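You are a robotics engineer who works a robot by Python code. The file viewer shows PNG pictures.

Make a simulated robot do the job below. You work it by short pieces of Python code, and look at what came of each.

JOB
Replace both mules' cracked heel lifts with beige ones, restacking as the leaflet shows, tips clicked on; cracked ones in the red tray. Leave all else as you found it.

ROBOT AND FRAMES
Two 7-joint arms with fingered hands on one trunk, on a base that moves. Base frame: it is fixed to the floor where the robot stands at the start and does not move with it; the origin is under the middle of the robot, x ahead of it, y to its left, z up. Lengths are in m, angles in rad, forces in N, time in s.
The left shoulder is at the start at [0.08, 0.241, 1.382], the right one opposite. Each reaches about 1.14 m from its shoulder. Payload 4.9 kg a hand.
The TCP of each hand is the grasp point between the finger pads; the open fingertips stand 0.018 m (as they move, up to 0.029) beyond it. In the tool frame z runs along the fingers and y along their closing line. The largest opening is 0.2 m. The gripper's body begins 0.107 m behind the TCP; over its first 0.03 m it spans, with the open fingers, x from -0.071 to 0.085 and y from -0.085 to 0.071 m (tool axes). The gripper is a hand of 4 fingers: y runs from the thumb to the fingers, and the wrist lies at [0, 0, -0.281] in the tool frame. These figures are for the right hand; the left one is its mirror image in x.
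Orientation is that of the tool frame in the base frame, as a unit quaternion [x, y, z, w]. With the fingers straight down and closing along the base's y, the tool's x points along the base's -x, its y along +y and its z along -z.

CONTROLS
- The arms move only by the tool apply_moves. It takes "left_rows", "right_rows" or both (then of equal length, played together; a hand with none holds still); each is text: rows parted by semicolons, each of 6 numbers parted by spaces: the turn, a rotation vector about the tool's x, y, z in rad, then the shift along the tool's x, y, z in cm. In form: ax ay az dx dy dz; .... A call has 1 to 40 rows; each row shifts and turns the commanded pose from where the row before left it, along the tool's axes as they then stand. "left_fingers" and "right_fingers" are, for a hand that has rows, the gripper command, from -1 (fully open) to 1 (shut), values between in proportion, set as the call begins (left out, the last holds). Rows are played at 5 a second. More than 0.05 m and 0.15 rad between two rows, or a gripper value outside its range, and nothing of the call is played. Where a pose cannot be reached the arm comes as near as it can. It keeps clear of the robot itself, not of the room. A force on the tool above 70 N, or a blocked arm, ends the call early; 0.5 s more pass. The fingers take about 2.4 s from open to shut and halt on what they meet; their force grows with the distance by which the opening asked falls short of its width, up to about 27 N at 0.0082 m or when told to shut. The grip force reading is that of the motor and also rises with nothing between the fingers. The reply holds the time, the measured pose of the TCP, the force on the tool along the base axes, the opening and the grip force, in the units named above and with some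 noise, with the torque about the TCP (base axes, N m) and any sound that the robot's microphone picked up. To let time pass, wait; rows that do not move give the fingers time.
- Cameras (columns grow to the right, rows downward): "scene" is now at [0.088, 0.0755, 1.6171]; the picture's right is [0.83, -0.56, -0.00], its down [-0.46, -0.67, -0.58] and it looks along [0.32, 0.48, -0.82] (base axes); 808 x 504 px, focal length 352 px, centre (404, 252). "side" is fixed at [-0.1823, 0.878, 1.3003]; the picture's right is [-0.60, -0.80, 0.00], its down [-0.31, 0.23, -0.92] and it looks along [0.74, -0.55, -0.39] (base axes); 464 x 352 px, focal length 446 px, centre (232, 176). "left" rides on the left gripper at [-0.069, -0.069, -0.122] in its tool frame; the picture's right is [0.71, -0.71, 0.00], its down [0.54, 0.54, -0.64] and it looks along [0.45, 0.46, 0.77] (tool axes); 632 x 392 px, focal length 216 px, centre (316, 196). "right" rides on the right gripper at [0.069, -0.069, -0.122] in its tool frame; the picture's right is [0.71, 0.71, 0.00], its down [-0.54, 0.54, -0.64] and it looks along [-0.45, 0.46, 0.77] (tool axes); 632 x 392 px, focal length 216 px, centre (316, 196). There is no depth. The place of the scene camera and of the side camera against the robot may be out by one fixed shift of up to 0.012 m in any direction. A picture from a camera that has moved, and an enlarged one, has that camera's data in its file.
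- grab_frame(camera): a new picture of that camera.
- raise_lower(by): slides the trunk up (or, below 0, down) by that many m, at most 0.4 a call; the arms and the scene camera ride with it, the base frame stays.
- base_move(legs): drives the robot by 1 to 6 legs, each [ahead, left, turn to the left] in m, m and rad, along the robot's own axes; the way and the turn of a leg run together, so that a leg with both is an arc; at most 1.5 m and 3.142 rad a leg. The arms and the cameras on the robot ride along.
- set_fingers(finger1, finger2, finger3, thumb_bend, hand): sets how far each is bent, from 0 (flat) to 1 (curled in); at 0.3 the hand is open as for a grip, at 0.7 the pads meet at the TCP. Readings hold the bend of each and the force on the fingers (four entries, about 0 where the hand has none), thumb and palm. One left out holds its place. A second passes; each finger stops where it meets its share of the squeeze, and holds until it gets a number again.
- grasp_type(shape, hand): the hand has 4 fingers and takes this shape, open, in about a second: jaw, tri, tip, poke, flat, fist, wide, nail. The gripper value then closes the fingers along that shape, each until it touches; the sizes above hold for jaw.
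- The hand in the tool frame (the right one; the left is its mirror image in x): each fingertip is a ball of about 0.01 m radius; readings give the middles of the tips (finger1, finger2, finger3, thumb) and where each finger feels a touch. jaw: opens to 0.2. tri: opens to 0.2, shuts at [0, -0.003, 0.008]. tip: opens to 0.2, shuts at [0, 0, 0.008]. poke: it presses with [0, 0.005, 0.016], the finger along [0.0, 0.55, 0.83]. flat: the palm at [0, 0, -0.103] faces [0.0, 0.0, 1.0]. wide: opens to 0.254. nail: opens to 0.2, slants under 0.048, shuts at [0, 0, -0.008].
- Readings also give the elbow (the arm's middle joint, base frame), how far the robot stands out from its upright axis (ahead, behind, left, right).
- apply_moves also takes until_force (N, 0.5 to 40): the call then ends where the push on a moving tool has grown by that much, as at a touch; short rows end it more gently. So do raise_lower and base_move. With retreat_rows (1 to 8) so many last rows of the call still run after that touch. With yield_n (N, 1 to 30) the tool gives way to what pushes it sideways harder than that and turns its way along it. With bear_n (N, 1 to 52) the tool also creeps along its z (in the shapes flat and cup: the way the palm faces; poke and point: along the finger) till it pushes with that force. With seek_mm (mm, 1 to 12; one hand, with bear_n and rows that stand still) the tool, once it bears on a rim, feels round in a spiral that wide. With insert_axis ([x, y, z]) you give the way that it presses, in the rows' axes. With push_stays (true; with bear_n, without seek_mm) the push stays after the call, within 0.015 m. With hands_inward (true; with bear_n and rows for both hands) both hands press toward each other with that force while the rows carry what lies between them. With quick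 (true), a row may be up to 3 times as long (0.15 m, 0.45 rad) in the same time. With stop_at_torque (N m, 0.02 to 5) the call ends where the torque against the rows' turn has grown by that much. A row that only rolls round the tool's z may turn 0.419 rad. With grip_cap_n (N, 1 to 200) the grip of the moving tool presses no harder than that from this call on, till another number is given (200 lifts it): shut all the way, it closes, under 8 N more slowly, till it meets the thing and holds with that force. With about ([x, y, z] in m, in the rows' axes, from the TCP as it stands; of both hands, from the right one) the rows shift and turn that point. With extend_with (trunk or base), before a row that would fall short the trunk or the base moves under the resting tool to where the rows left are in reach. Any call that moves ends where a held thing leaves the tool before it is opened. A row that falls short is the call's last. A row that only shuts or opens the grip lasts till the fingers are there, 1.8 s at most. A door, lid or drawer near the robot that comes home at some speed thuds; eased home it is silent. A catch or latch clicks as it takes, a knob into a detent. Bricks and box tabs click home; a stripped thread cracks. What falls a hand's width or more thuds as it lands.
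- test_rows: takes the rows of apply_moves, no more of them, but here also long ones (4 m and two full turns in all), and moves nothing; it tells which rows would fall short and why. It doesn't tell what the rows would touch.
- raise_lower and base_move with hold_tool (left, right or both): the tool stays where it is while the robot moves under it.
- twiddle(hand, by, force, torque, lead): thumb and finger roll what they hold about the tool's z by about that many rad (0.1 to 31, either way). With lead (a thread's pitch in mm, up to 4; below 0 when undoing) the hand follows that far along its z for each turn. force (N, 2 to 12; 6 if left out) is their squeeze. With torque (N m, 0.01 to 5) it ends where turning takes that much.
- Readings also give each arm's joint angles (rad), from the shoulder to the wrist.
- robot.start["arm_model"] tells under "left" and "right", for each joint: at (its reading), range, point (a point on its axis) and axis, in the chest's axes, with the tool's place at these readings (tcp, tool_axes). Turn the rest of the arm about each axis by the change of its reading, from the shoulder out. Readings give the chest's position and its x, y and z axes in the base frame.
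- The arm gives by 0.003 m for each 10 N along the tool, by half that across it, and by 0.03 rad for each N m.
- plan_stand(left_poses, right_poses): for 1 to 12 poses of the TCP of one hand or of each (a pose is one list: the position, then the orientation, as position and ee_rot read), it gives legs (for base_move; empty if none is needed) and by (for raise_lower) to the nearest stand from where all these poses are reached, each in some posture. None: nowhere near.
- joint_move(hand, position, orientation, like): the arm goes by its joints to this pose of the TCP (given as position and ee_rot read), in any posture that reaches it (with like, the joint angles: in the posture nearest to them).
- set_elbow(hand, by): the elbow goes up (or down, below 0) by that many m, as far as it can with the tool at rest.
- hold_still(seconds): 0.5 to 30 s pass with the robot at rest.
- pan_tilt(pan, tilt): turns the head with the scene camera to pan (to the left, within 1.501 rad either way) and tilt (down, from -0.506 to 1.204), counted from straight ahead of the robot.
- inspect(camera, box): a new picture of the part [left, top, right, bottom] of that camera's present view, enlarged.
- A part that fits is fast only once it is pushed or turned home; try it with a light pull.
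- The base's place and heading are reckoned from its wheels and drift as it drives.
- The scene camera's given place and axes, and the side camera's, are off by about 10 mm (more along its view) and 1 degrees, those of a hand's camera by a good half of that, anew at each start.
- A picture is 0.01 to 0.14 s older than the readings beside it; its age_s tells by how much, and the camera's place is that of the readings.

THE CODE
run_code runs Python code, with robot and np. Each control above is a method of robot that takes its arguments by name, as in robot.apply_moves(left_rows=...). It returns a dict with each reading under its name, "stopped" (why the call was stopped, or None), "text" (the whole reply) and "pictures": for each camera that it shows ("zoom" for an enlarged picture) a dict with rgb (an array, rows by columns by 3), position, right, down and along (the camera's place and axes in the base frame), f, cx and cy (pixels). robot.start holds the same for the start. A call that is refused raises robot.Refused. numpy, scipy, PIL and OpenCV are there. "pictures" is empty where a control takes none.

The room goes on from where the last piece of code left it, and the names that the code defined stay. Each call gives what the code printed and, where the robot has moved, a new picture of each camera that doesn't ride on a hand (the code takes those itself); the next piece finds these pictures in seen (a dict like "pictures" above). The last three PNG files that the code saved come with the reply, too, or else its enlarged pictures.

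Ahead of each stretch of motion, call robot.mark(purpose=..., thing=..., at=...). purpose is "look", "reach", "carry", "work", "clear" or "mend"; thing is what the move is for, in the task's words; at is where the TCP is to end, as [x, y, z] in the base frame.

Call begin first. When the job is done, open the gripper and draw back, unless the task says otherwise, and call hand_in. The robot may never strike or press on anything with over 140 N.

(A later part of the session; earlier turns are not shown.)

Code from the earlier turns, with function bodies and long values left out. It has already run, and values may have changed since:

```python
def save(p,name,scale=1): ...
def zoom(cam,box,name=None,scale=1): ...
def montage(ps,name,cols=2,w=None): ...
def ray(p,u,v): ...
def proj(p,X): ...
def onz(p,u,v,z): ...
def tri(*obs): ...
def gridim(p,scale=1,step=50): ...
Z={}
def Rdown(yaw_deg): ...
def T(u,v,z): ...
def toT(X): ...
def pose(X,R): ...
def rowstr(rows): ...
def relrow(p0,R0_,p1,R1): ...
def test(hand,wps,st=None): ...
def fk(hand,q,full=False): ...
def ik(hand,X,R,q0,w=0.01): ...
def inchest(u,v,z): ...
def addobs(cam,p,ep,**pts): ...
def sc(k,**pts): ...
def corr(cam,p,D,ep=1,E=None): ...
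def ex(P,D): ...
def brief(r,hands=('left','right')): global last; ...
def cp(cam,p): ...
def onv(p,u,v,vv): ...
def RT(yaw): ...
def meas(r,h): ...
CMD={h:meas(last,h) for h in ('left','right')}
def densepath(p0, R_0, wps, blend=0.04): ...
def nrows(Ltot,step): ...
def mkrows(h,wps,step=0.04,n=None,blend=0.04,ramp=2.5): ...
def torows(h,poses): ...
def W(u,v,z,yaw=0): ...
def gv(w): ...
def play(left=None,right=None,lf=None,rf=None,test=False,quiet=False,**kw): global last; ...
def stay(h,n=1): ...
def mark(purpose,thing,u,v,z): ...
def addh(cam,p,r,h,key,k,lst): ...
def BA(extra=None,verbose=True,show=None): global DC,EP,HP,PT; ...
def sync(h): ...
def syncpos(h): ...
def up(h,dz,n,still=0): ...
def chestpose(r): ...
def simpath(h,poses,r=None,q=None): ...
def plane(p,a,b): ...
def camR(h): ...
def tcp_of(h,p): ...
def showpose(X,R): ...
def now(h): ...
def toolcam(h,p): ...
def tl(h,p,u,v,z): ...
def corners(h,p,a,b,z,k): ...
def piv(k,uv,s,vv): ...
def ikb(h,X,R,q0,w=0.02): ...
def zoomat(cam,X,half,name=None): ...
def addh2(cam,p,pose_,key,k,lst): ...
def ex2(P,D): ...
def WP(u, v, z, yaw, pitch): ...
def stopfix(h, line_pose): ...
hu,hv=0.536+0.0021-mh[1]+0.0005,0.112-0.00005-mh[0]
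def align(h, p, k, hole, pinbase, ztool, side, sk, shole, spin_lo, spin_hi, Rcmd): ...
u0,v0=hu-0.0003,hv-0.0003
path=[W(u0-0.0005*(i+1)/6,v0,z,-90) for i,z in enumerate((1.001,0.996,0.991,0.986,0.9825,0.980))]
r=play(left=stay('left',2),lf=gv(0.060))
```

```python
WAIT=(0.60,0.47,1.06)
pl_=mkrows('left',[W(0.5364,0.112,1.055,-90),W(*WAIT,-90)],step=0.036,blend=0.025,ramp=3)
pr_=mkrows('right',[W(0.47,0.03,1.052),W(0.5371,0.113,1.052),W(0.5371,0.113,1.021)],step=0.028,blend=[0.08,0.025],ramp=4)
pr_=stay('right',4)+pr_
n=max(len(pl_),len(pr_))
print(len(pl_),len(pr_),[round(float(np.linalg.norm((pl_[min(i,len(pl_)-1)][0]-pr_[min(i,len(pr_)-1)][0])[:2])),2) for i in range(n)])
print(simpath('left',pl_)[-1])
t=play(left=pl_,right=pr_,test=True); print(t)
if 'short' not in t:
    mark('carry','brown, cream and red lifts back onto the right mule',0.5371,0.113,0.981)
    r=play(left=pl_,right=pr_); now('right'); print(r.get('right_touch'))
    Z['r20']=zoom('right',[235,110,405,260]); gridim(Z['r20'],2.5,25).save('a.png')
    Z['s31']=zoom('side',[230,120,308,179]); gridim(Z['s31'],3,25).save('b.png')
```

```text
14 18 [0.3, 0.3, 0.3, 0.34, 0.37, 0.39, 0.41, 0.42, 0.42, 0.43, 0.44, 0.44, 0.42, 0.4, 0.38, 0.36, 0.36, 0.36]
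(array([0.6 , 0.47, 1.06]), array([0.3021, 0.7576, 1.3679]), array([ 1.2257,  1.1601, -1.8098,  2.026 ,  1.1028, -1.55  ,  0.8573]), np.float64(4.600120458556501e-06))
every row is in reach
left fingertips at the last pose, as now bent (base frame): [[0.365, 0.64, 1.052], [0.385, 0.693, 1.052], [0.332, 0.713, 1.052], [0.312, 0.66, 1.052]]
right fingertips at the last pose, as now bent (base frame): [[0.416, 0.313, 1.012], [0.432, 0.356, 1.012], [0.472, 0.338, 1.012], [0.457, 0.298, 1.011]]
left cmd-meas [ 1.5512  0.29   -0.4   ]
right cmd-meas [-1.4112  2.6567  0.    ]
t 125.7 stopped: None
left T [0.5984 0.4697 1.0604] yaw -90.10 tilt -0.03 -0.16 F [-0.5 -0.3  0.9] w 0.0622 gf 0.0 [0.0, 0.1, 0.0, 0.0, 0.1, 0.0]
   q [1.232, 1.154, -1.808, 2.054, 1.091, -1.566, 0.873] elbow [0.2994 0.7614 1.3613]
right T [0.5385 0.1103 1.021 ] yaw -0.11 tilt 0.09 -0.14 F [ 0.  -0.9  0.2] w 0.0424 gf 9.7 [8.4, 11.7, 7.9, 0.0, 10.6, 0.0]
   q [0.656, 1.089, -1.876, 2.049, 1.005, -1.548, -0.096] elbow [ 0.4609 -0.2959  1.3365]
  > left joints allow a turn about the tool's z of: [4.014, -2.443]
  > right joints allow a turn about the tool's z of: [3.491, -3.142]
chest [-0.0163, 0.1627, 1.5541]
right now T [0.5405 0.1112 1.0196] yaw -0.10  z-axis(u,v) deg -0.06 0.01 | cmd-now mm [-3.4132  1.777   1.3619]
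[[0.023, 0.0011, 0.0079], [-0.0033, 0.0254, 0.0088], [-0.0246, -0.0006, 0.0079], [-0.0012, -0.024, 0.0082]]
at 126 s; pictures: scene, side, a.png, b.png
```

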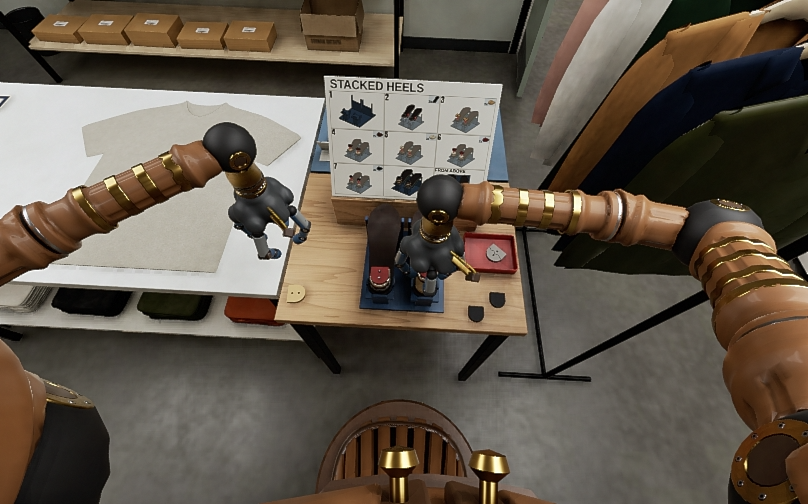

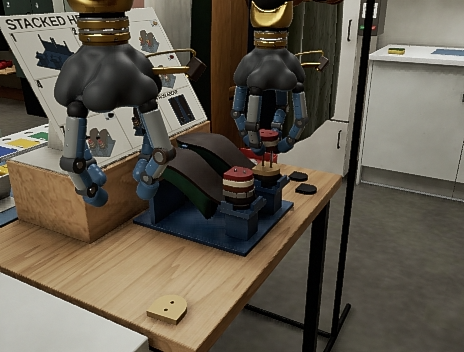

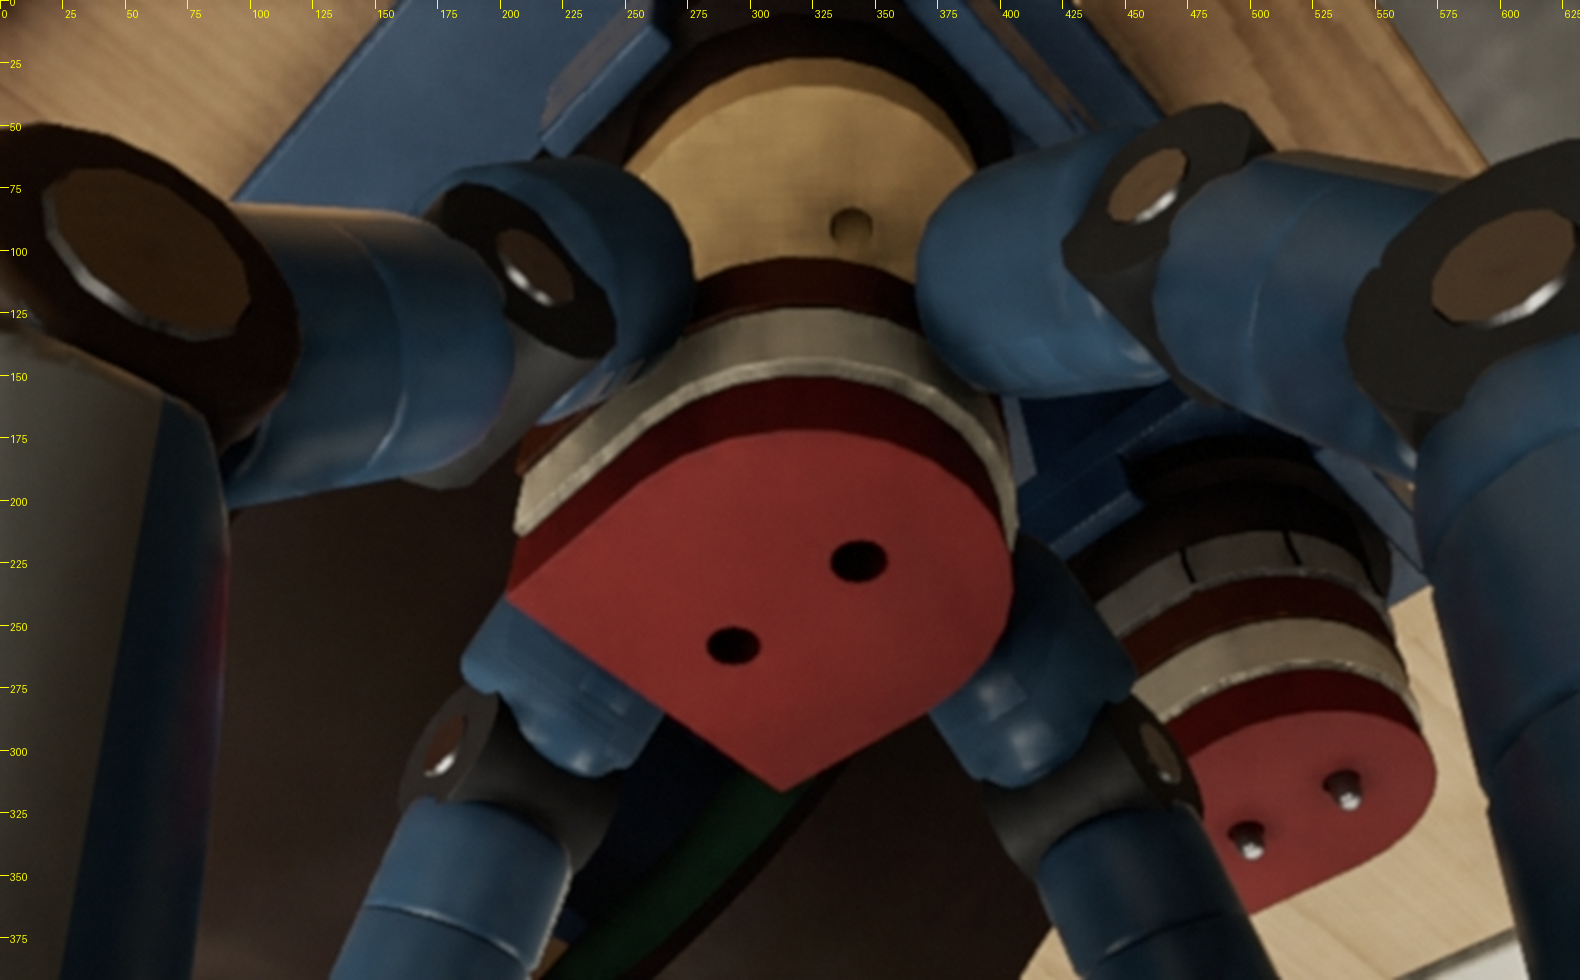

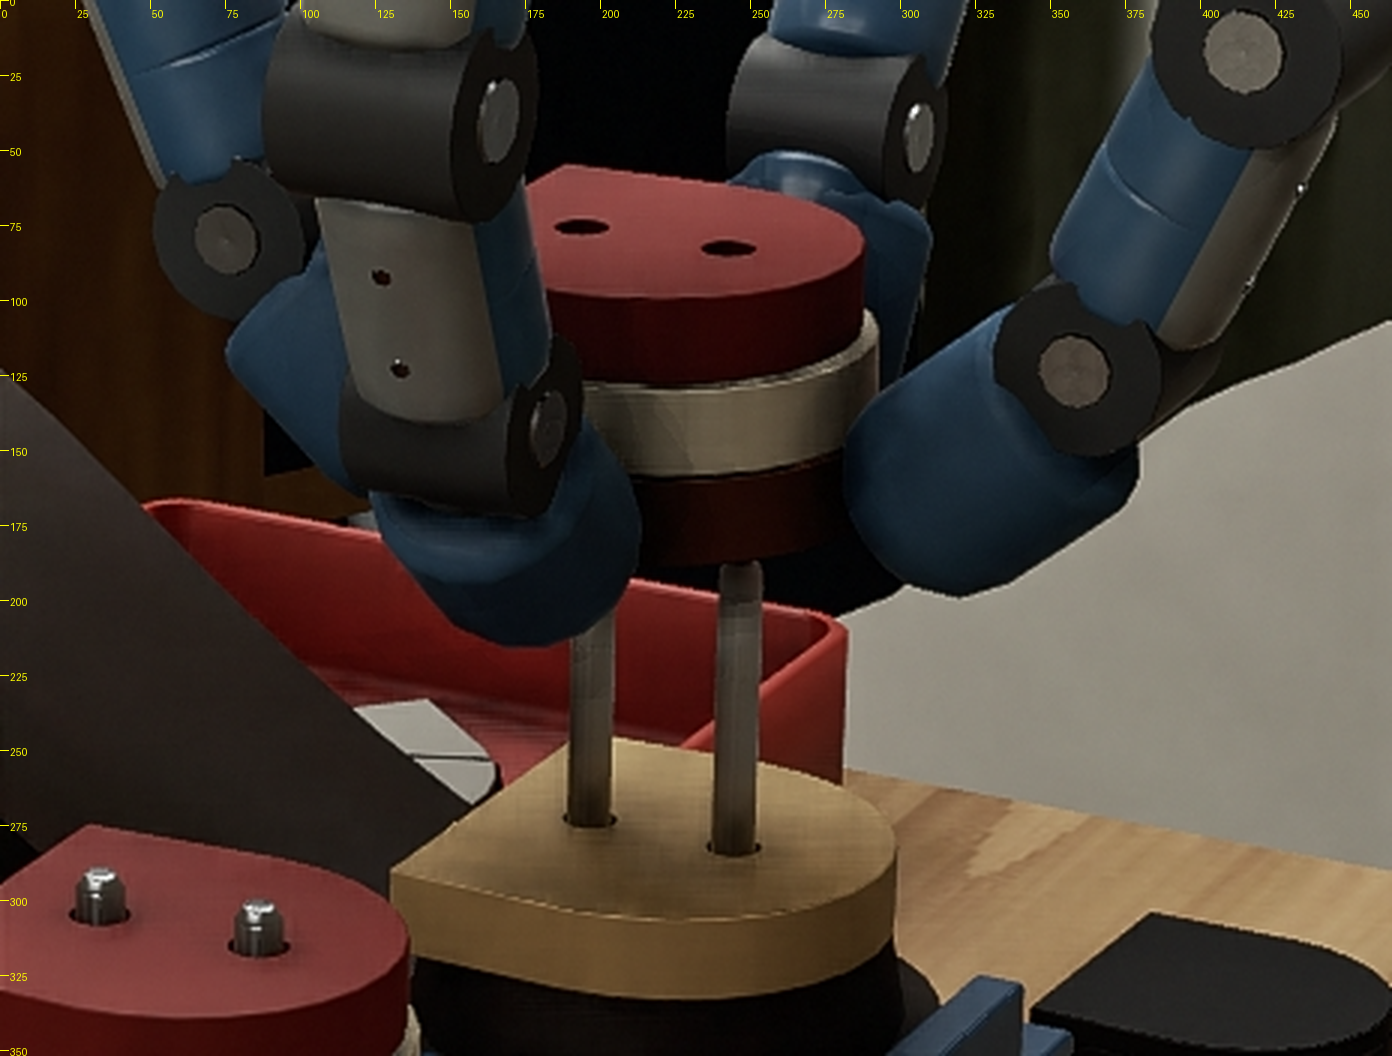

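```python
print('reference at removal'); s0=align('right',Z['r18'],2.5,(869,555),(839,228),(-0.0148,1.0205-0.9641),Z['s14'],3,(746.5,251),(734,847),(741,570),CMD['right'][1])
print('now'); s1=align('right',Z['r20'],2.5,(858,561),(851,228),(-0.0148,1.0205-0.9641),Z['s31'],3,(728,248),(734,847),(741,570),CMD['right'][1])
mark('work','brown, cream and red lifts onto the right mule',0.5347,0.114,0.981)
su,sv=0.5371-0.0024,0.113+0.0010
r=play(right=[W(0.5371-0.0012,0.1135,1.0195),W(su,sv,1.018),W(su,sv,1.017)])
Z['r21']=zoom('right',[235,110,405,260]); gridim(Z['r21'],2.5,25).save('a.png')
Z['s32']=zoom('side',[230,120,308,179]); gridim(Z['s32'],3,25).save('b.png')
```

```text
reference at removal
hand cam error (u,v) mm [-0.14 -0.04]  side across mm -0.27  combined [0.14 0.31]
now
hand cam error (u,v) mm [ 2.38 -1.44]  side across mm -2.23  combined [ 2.94 -0.75]
right cmd-meas [-1.8295  1.9795 -0.8   ]
t 127.0 stopped: None
right T [0.5365 0.112  1.0178] yaw -0.11 tilt 0.09 -0.14 F [ 0.9 -0.5  0.1] w 0.0426 gf 9.5 [8.4, 12.7, 8.0, 0.0, 10.8, 0.1]
   q [0.654, 1.084, -1.883, 2.046, 0.998, -1.545, -0.094] elbow [ 0.458  -0.2932  1.3316]
  > right joints allow a turn about the tool's z of: [3.491, -3.142]
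chest [-0.0164, 0.1627, 1.5541]
at 127 s; pictures: scene, side, a.png, b.png
```

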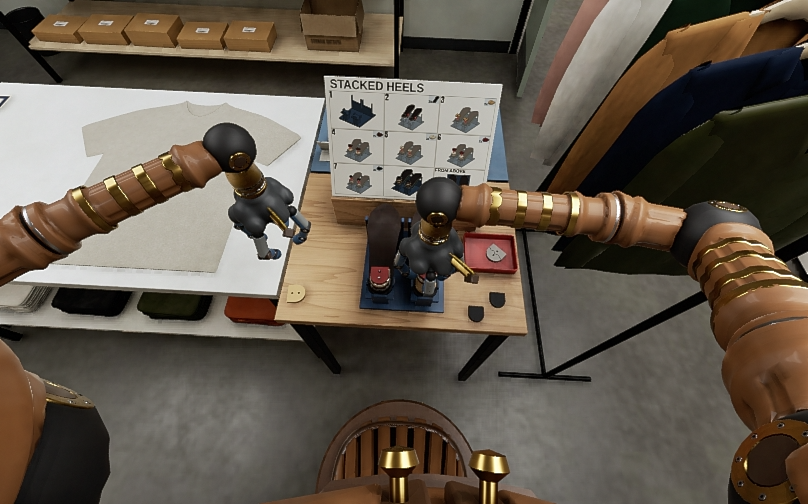

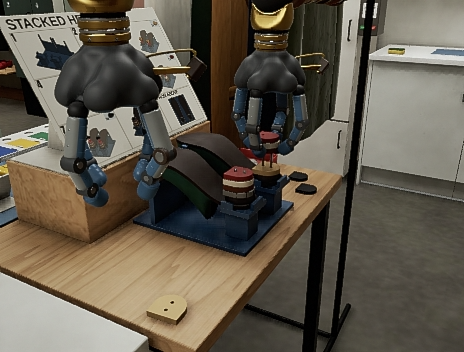

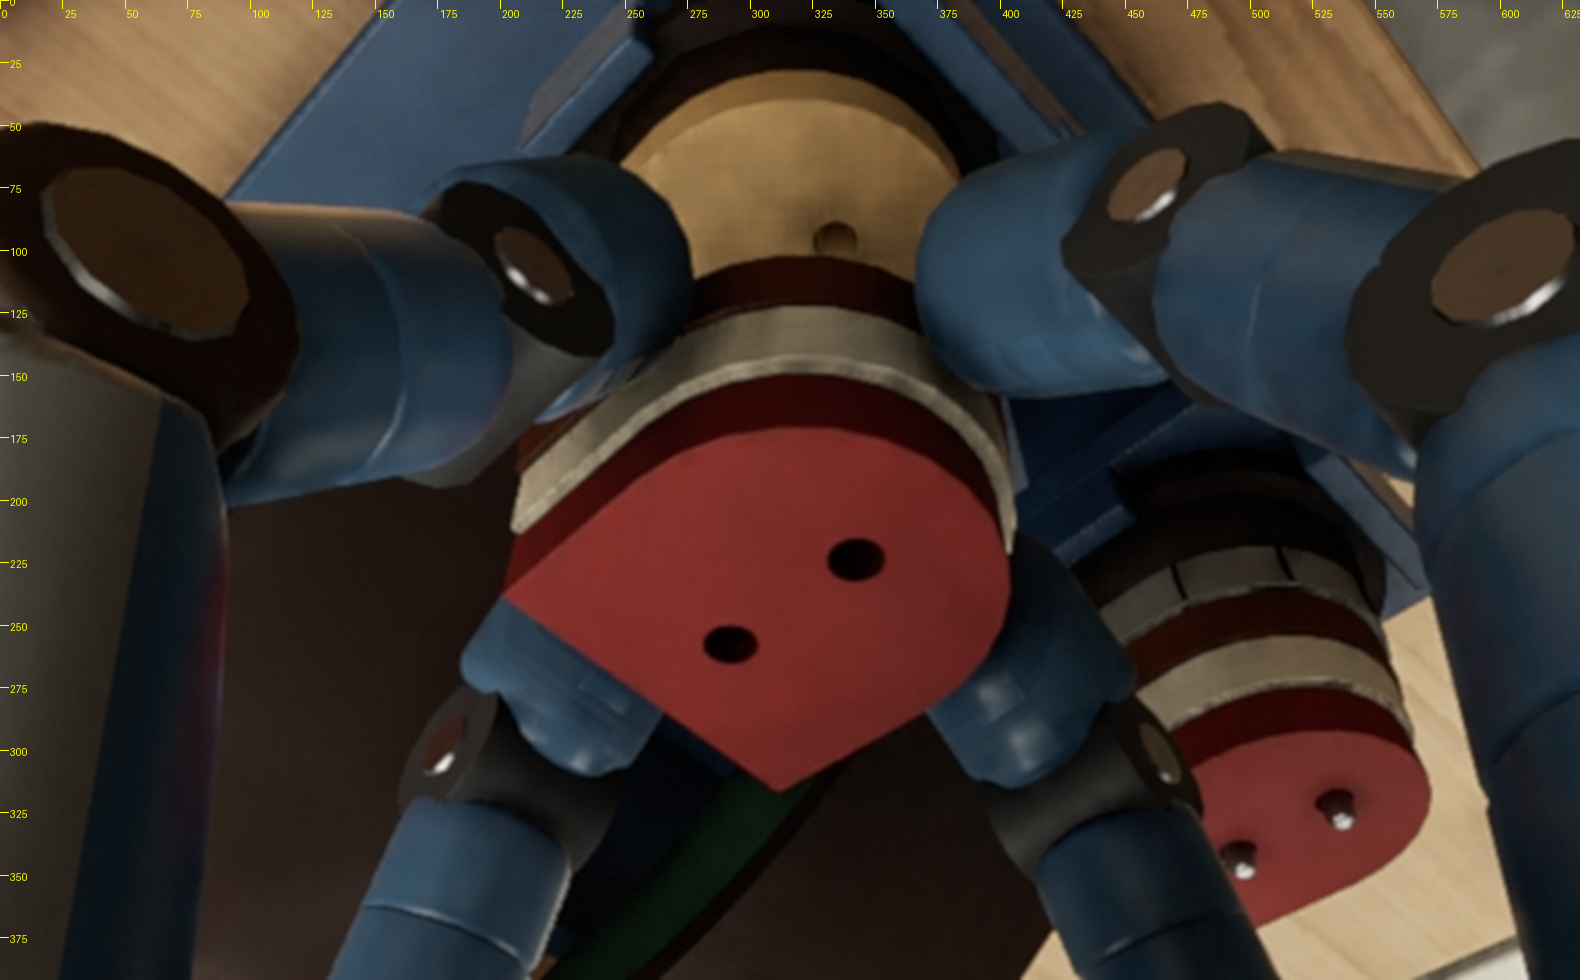

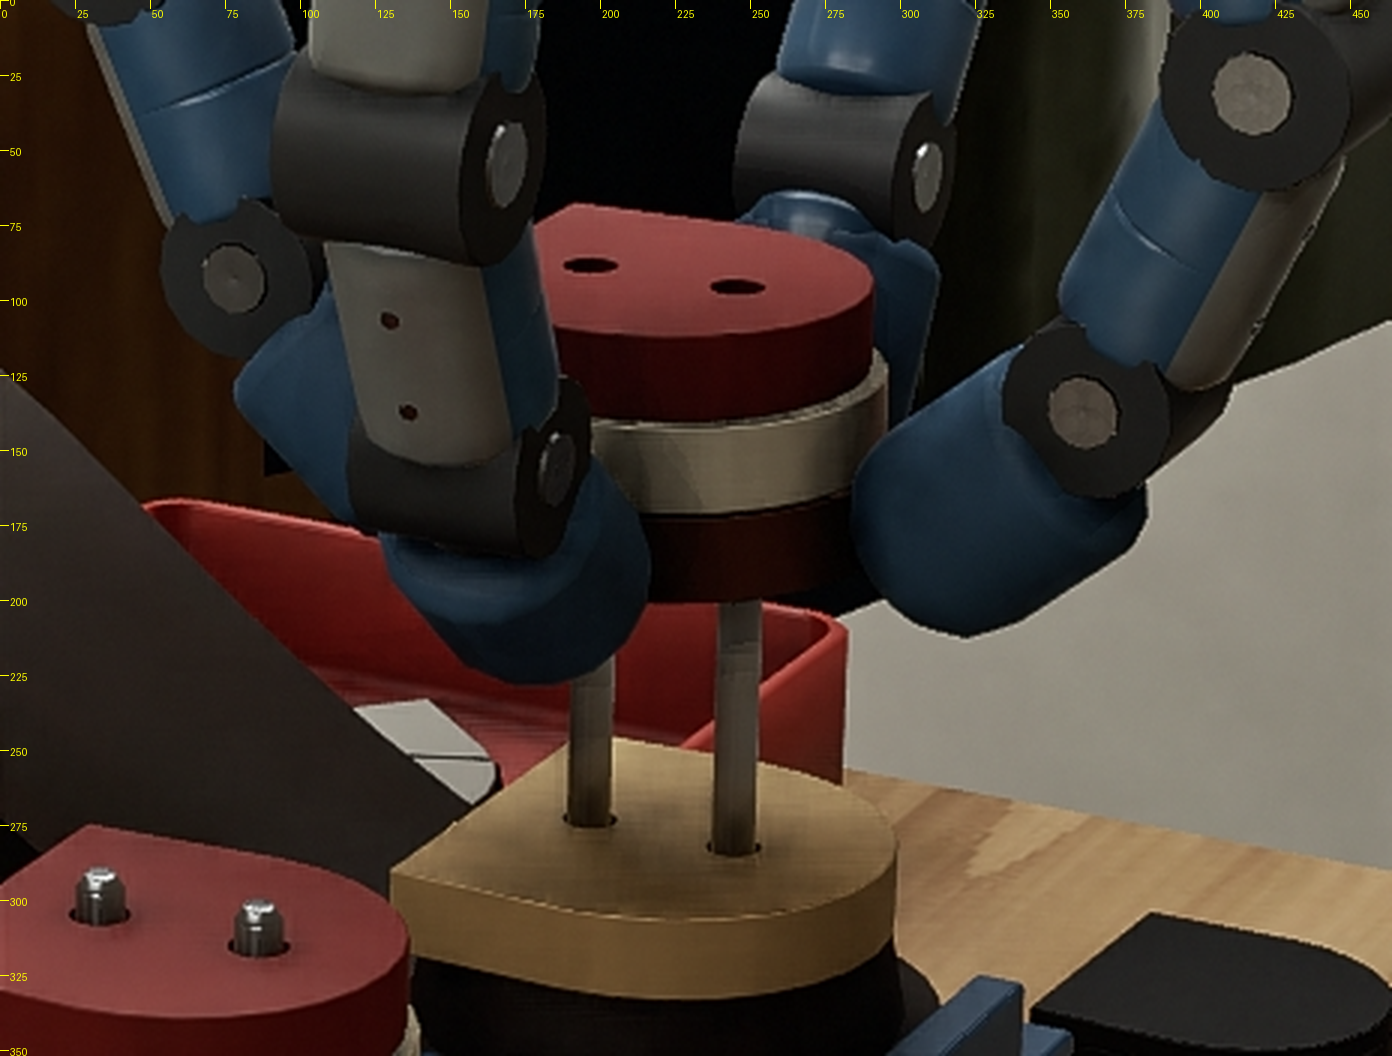

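```python
s1=align('right',Z['r21'],2.5,(856,559),(835,243),(-0.0148,1.017-0.9641),Z['s32'],3,(737.5,287),(734,847),(741,570),CMD['right'][1])
su2,sv2=su-0.0005,sv+0.0001
path=[WP(su2,sv2,z-0.008,0,-0.9) for z in (1.016,1.0145,1.0125,1.0105,1.008,1.0055,1.003,1.0005,0.998)]
r=play(right=path,until_force=3); print(r.get('right_touch'))
if r['stopped']: stopfix('right',path[-1])
Z['r22']=zoom('right',[235,130,405,260]); gridim(Z['r22'],2,25).save('a.png')
Z['s33']=zoom('side',[230,120,308,179]); gridim(Z['s33'],3,25).save('b.png')
```

```text
hand cam error (u,v) mm [ 0.34 -0.44]  side across mm -1.12  combined [1.05 0.43]
right cmd-meas [-2.327   3.5606  1.899 ]
t 129.3 stopped: None
right T [0.5364 0.1105 0.9961] yaw -0.00 tilt -0.70 0.03 F [-0.5  0.6  1.4] w 0.0421 gf 10.3 [8.5, 12.3, 7.8, 0.1, 10.8, 0.0]
   q [0.658, 1.065, -1.916, 2.026, 0.953, -1.518, -0.096] elbow [ 0.4543 -0.2907  1.3262]
  > right joints allow a turn about the tool's z of: [3.665, -3.316]
chest [-0.0167, 0.1626, 1.5541]
[[0.023, -0.0004, 0.0083], [-0.0023, 0.025, 0.0081], [-0.0244, 0.0001, 0.0078], [-0.0016, -0.0248, 0.0087]]
at 129 s; pictures: scene, side, a.png, b.png
```

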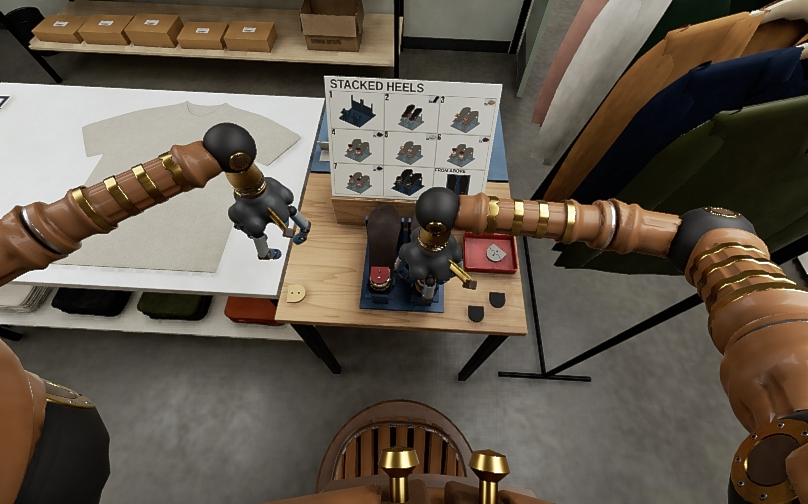

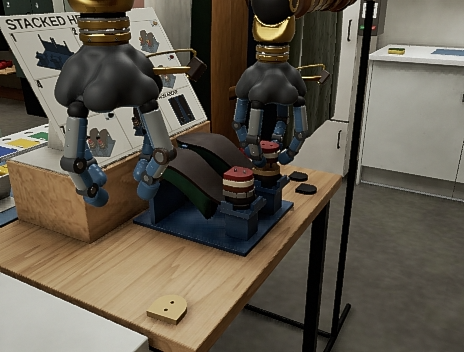

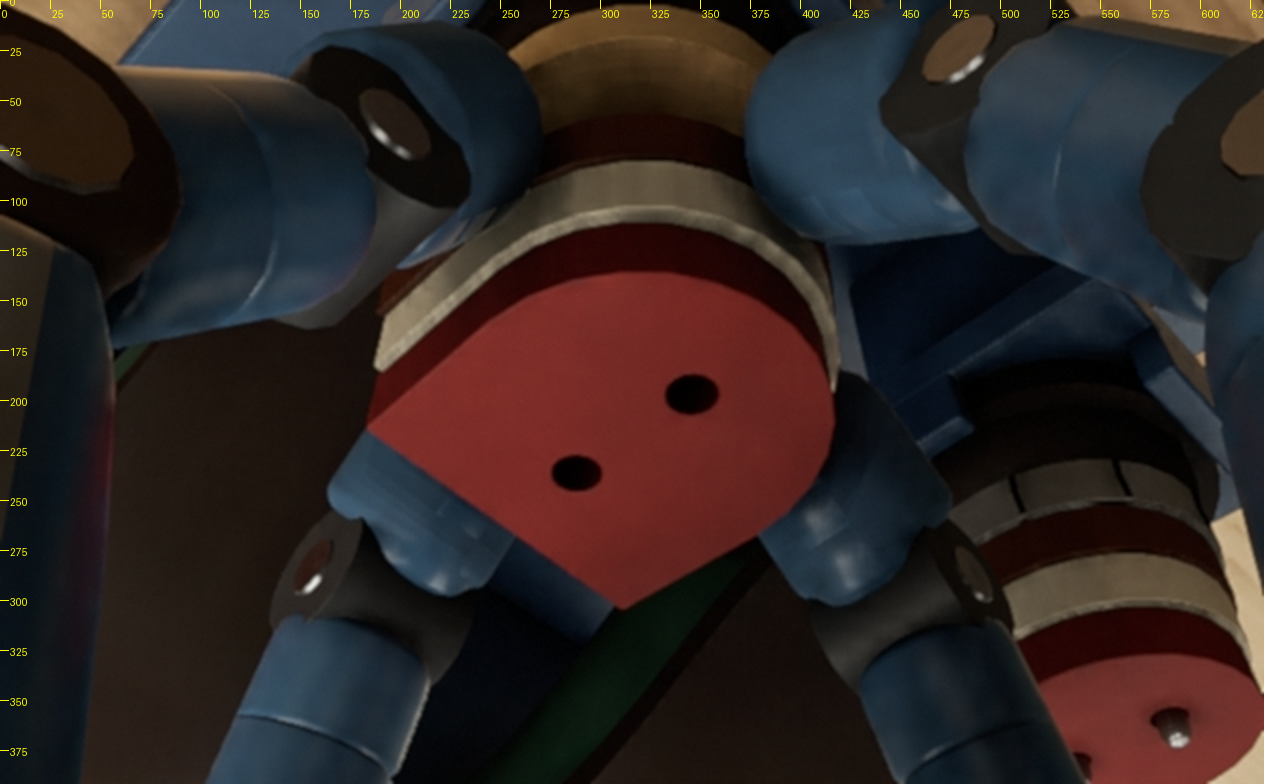

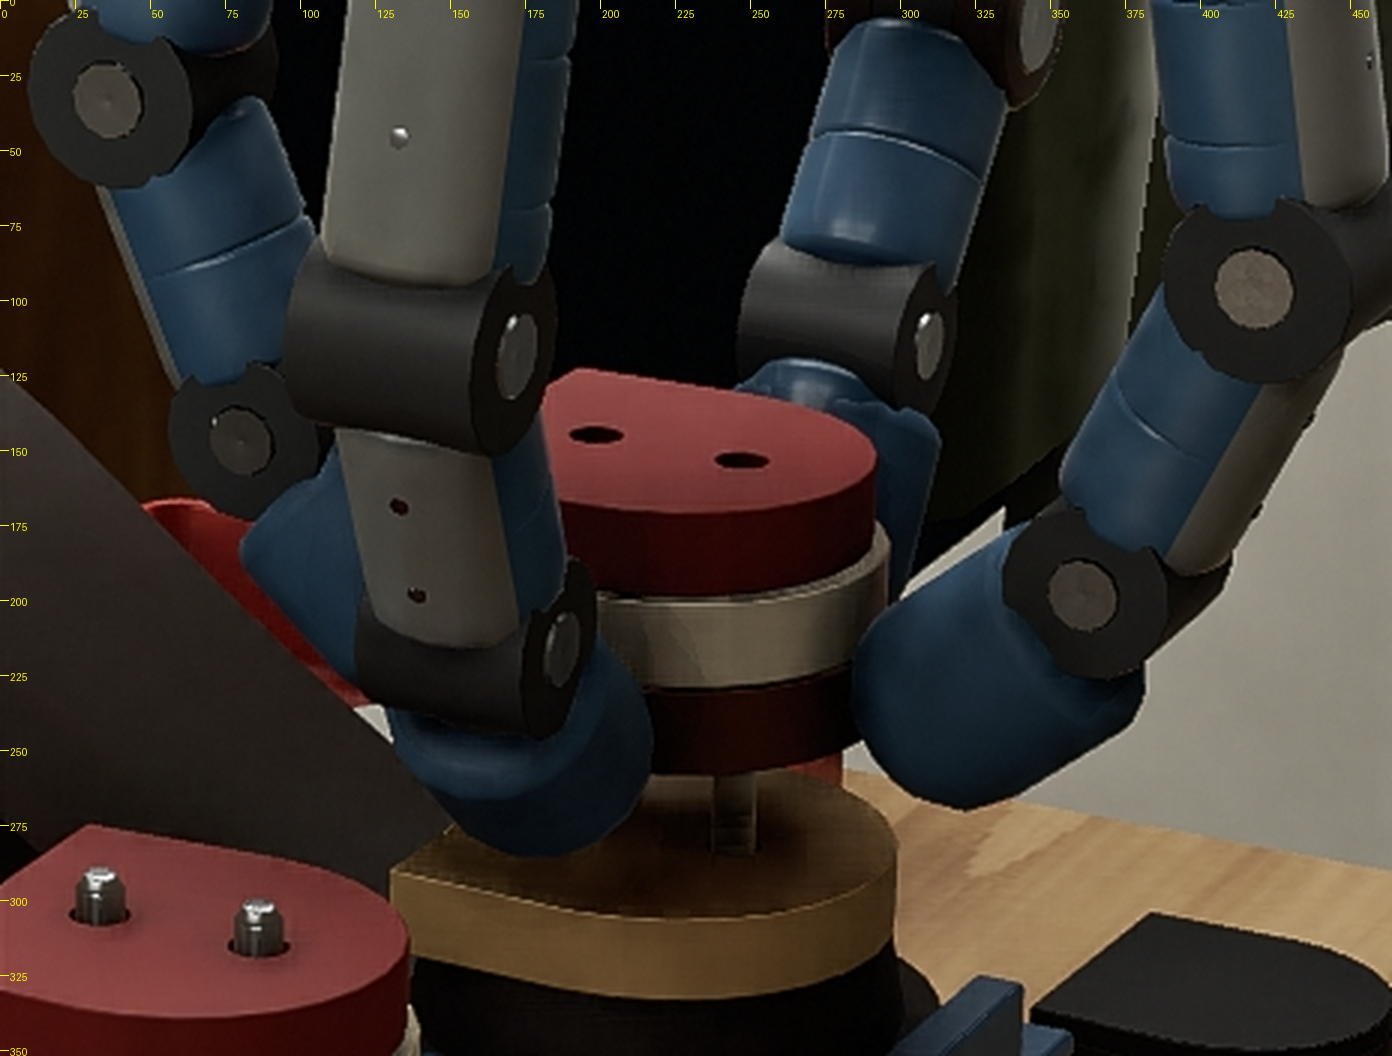

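```python
path=[WP(su2,sv2,z-0.008,0,-0.9) for z in (0.9955,0.993,0.990,0.987,0.9845,0.9825,0.981,0.980)]
r=play(right=path,until_force=4); print(r.get('right_touch'))
if r['stopped']: stopfix('right',path[-1])
Z['r23']=zoom('right',[235,130,405,260]); gridim(Z['r23'],2,25).save('a.png')
Z['s34']=zoom('side',[230,135,308,194]); gridim(Z['s34'],2,25).save('b.png')
```

```text
right cmd-meas [0. 0. 0.]
t 131.6 stopped: stopped in row 8 (right hand): the force on the tool changed by as much as was asked; the commanded pose now lies on the row's line, as far along as the tool got
right T [0.5356 0.113  0.9804] yaw -0.00 tilt -0.70 0.03 F [-0.5 -0.1 -0.4] w 0.0425 gf 10.5 [8.7, 12.3, 8.5, 0.0, 11.1, 0.0]
   q [0.658, 1.049, -1.936, 2.002, 0.93, -1.497, -0.105] elbow [ 0.448  -0.2903  1.3204]
  > right joints allow a turn about the tool's z of: [3.84, -3.316]
  > stopped in row 8 (right hand): the force on the tool changed by as much as was asked; the commanded pose now lies on the row's line, as far along as the tool got
chest [-0.0165, 0.1627, 1.5541]
[[0.022, -0.0003, 0.0076], [-0.0021, 0.0251, 0.0084], [-0.0241, 0.0005, 0.0086], [-0.0019, -0.0235, 0.0078]]
at 132 s; pictures: scene, side, a.png, b.png
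```

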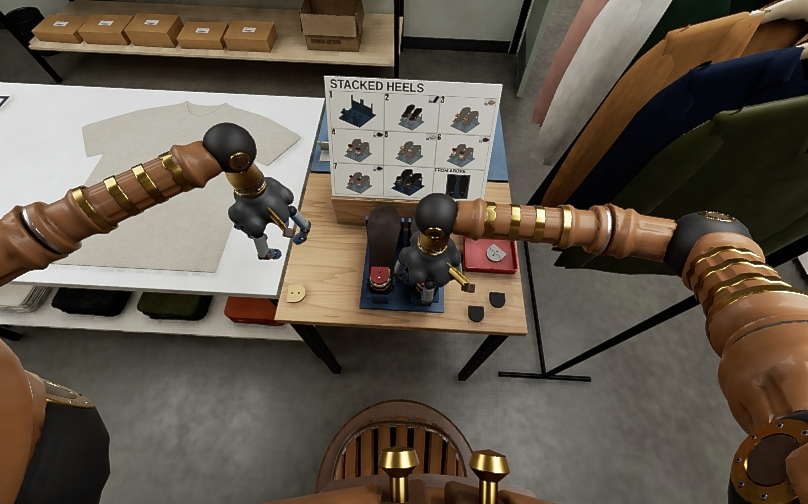

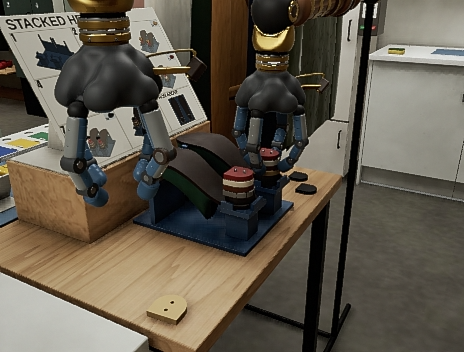

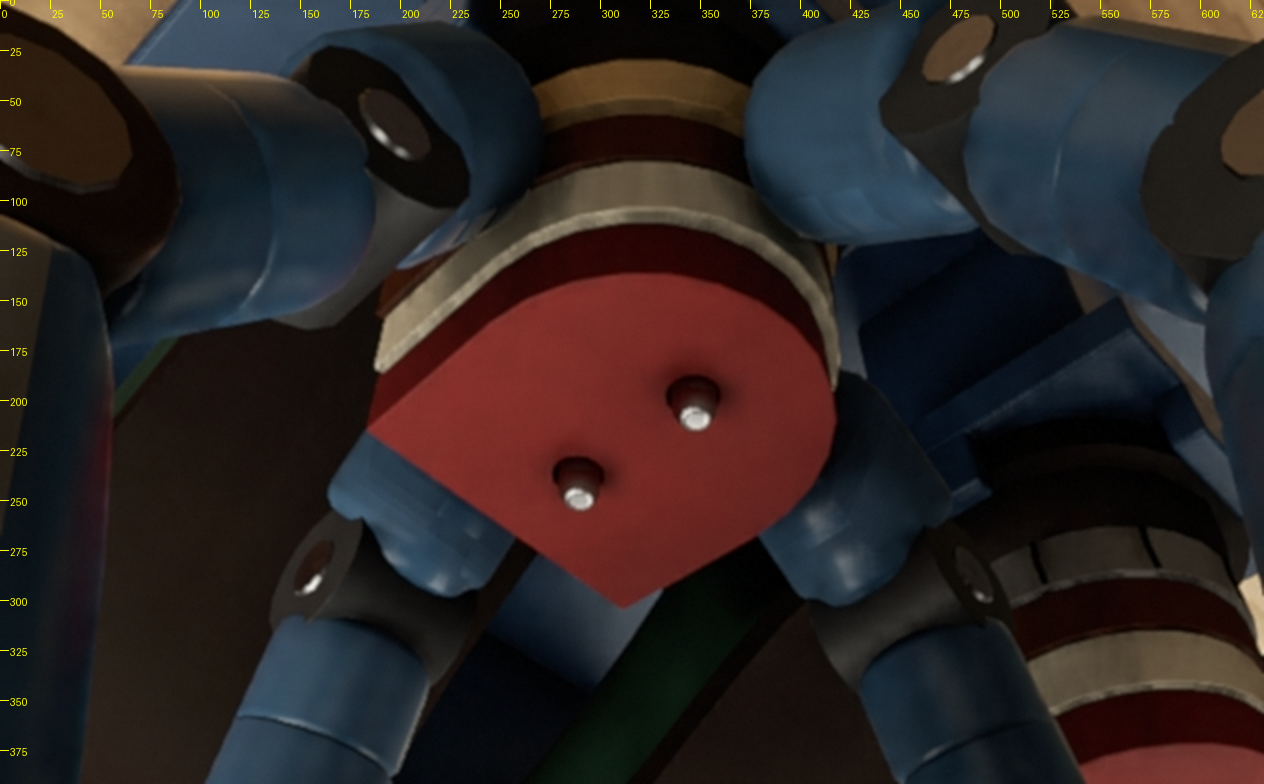

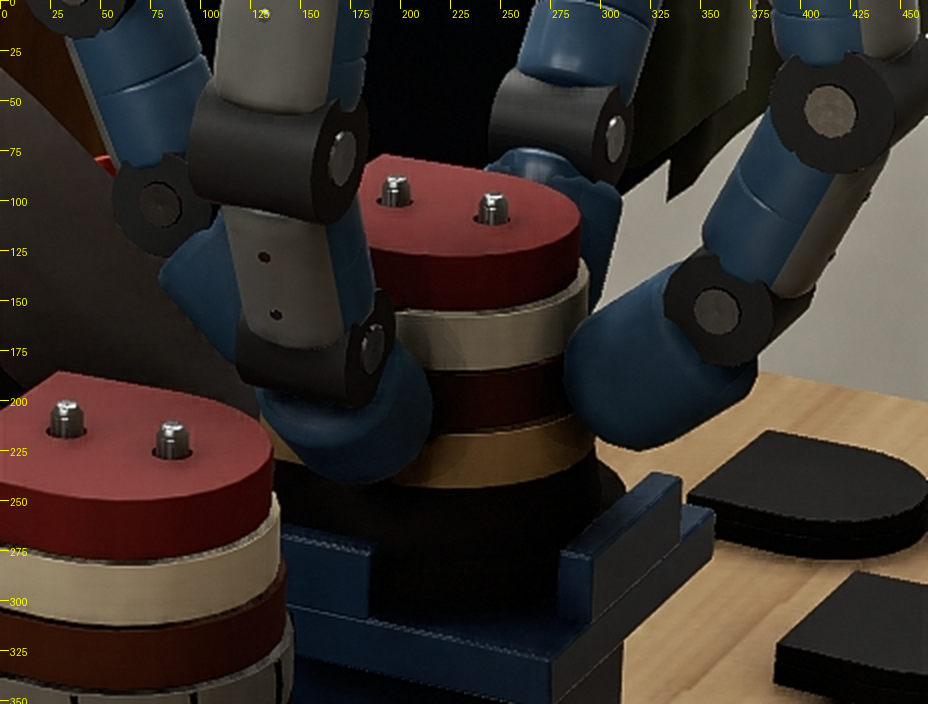

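```python
mark('clear','lifts of the right mule',su2,sv2,1.04)
r=play(right=stay('right',2),rf=gv(0.060),quiet=True); print(r['right_finger forces'],r['right_grip_width'])
mark('reach','brown, cream and red lifts of the left mule',0.5366,0.229,0.98)
path=mkrows('right',[W(su2,sv2,1.045),W(0.5366,0.229,1.045),W(0.5366,0.229,1.015)],step=0.026,blend=[0.02,0.02],ramp=3)
t=play(right=path,test=True); print(t)
if 'short' not in t:
    r=play(right=path); now('right')
    Z['r24']=zoom('right',[250,110,410,230]); gridim(Z['r24'],2.5,25).save('a.png')
    Z['s35']=zoom('side',[205,130,295,200]); gridim(Z['s35'],3,25).save('b.png')
```

```text
[0.0, 0.0, 0.1, 0.1, 0.0, 0.0] 0.0603
every row is in reach
right fingertips at the last pose, as now bent (base frame): [[0.361, 0.415, 1.007], [0.38, 0.468, 1.007], [0.433, 0.448, 1.007], [0.413, 0.395, 1.007]]
right cmd-meas [-3.3861  2.5306  0.    ]
t 135.3 stopped: None
right T [0.54   0.2265 1.015 ] yaw -0.23 tilt 0.15 -0.38 F [ 0.9 -0.2 -0.4] w 0.0603 gf 0.1 [0.0, 0.1, 0.0, 0.0, 0.0, 0.0]
   q [0.36, 1.042, -1.758, 1.876, 1.011, -1.574, -0.003] elbow [ 0.4996 -0.1851  1.3229]
  > right joints allow a turn about the tool's z of: [3.491, -3.142]
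chest [-0.0165, 0.1632, 1.554]
right now T [0.5409 0.225  1.0155] yaw -0.19  z-axis(u,v) deg -0.07 -0.25 | cmd-now mm [-4.2736  3.9594 -0.5183]
at 135 s; pictures: scene, side, a.png, b.png
```

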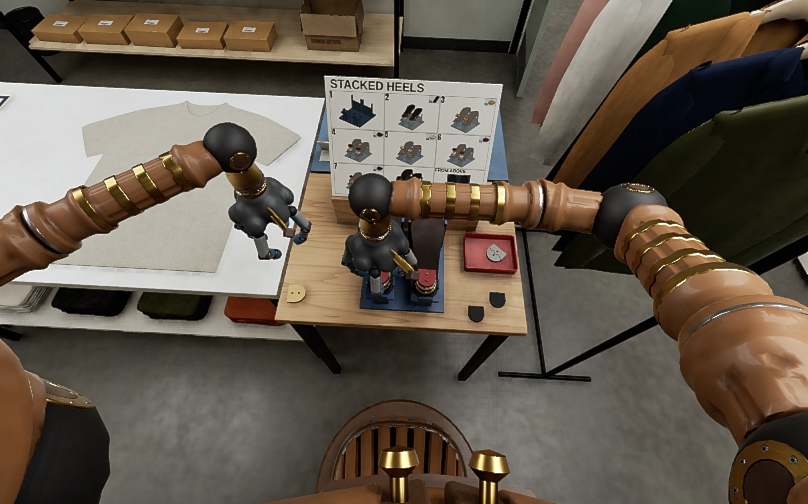

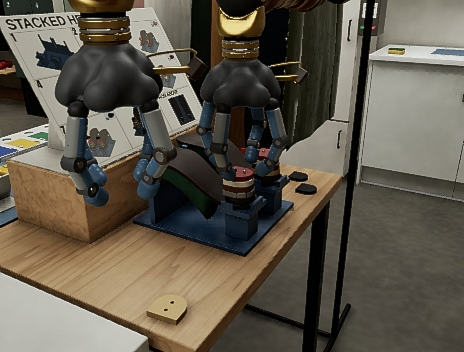

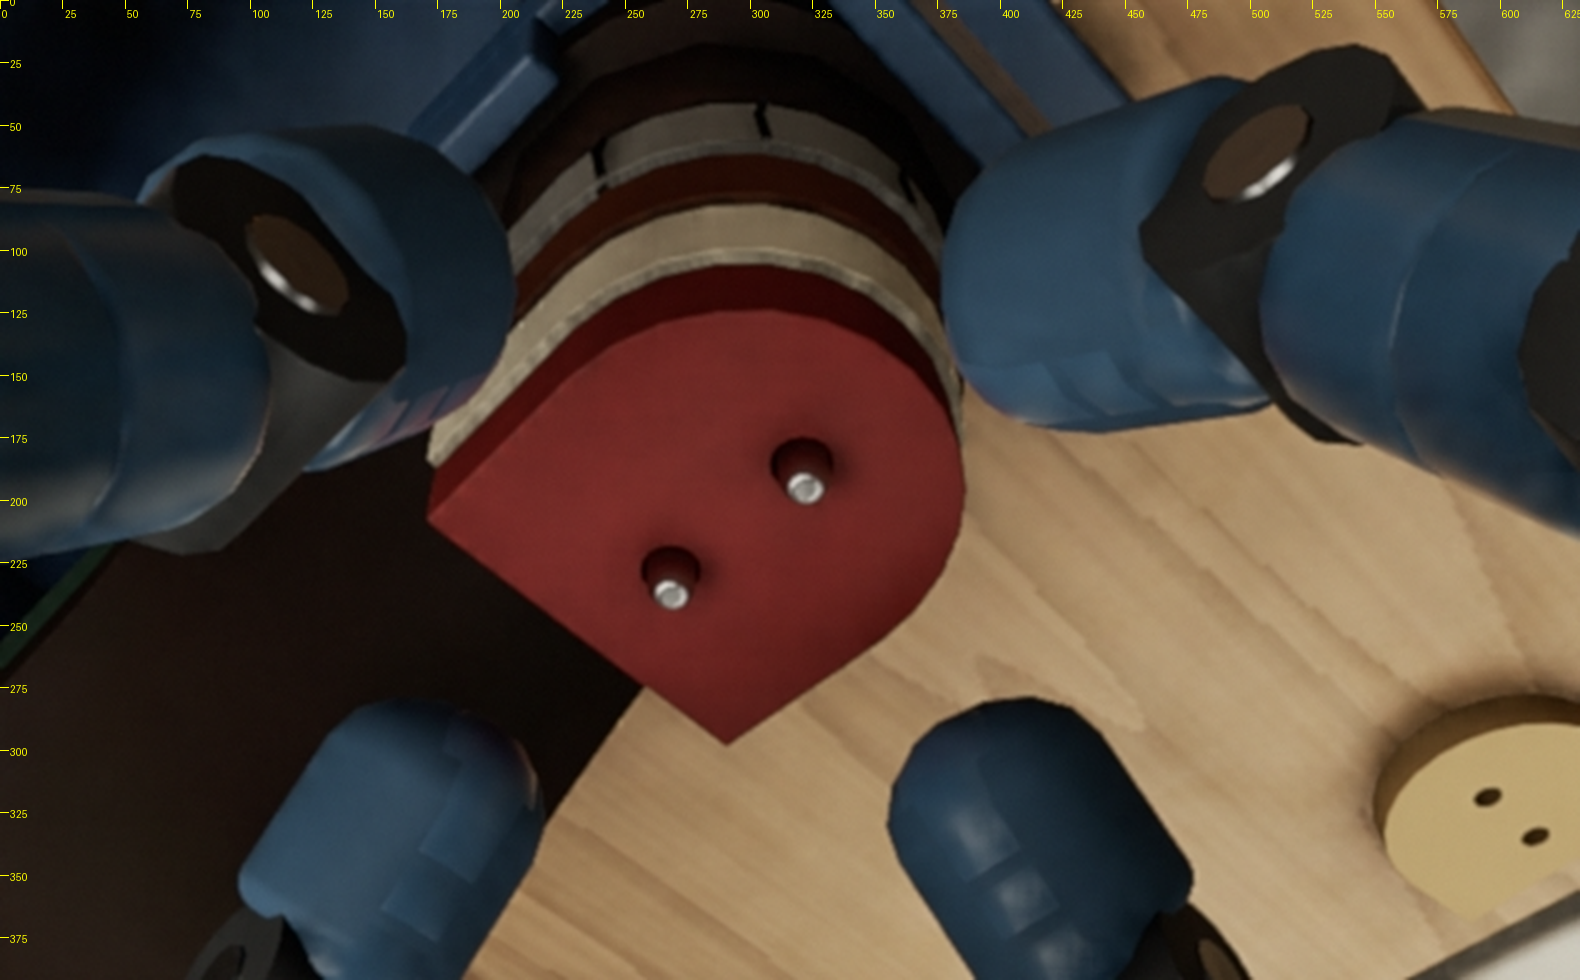

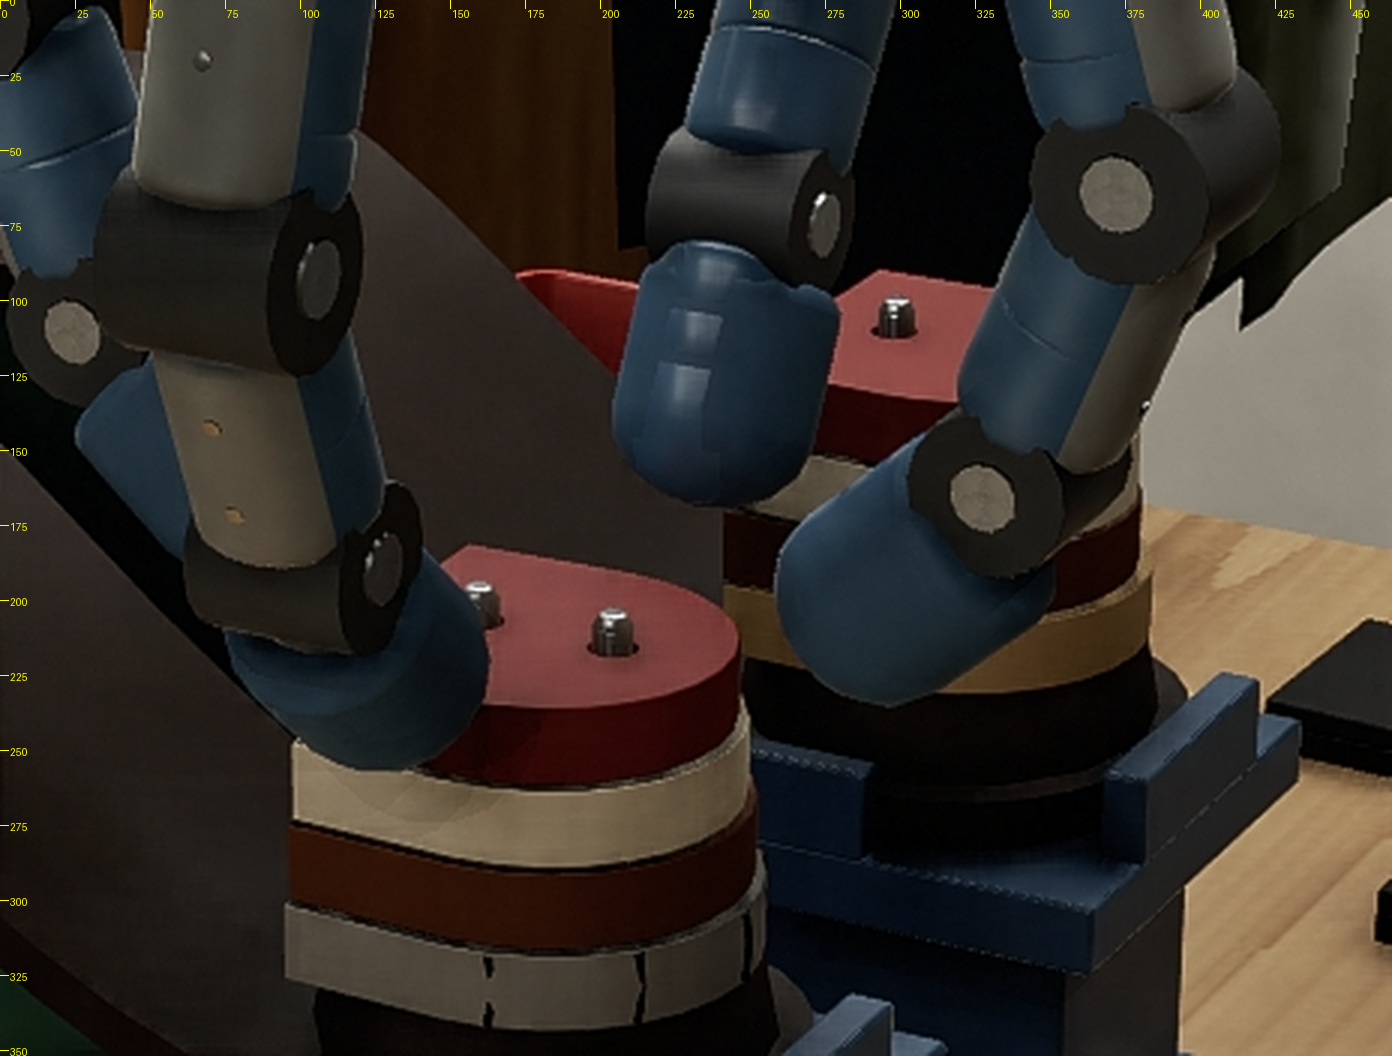

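```python
m,_=corners('right',Z['r24'],(806,489),(671,595),1.0152-0.9987,2.5)
print(onv(cp('side',Z['s35']),982/3,498/3,0.226+0.0104))
lu=0.5366-(m[0]+0.0010); lv=0.229+(m[1]-0.0008); print(lu,lv)
path=mkrows('right',[W(lu,lv,1.003),W(lu,lv,0.9795)],step=0.011,blend=0.008)
r=play(right=path)
r=play(right=stay('right',3),rf=1,grip_cap_n=10); print(r.get('right_touch'),r['right_fingertips'])
Z['r25']=zoom('right',[235,130,405,260]); gridim(Z['r25'],2,25).save('a.png')
Z['s36']=zoom('side',[205,150,283,209]); gridim(Z['s36'],2,25).save('b.png')
```

```text
mid [ 1.12  3.   16.5 ] len 17.98 ang -179.23
[0.48   0.2364 1.0255]
0.5344761720933564 0.23120285255433085
right cmd-meas [-2.4218  2.1098 -1.4   ]
t 137.0 stopped: None
right T [0.5369 0.2291 0.9809] yaw -0.23 tilt 0.15 -0.38 F [ 0.  -0.2  0.1] w 0.0603 gf 0.1 [0.1, 0.1, 0.0, 0.0, 0.0, 0.0]
   q [0.356, 1.002, -1.792, 1.824, 0.965, -1.529, -0.021] elbow [ 0.4862 -0.1817  1.3031]
  > right joints allow a turn about the tool's z of: [3.665, -3.142]
chest [-0.0162, 0.163, 1.554]
right cmd-meas [-2.6113  2.4165 -1.2   ]
t 138.3 stopped: None
right T [0.5371 0.2288 0.9807] yaw -0.23 tilt 0.15 -0.38 F [ 0.6 -0.7  0.5] w 0.0452 gf 10.0 [7.1, 7.5, 8.2, 0.0, 8.1, 0.0]
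   q [0.356, 1.002, -1.792, 1.826, 0.965, -1.529, -0.021] elbow [ 0.4862 -0.1817  1.3031]
  > right joints allow a turn about the tool's z of: [3.665, -3.142]
chest [-0.016, 0.163, 1.554]
[[0.0225, 0.0004, 0.007], [-0.0013, 0.0245, 0.0081], [-0.0247, -0.0006, 0.0084], [-0.0004, -0.0251, 0.0083]] [[0.0309, -0.0001, 0.0068], [0.0006, 0.0319, 0.0078], [-0.032, -0.0001, 0.0084], [0.0006, -0.0326, 0.0081]]
at 138 s; pictures: scene, side, a.png, b.png
```

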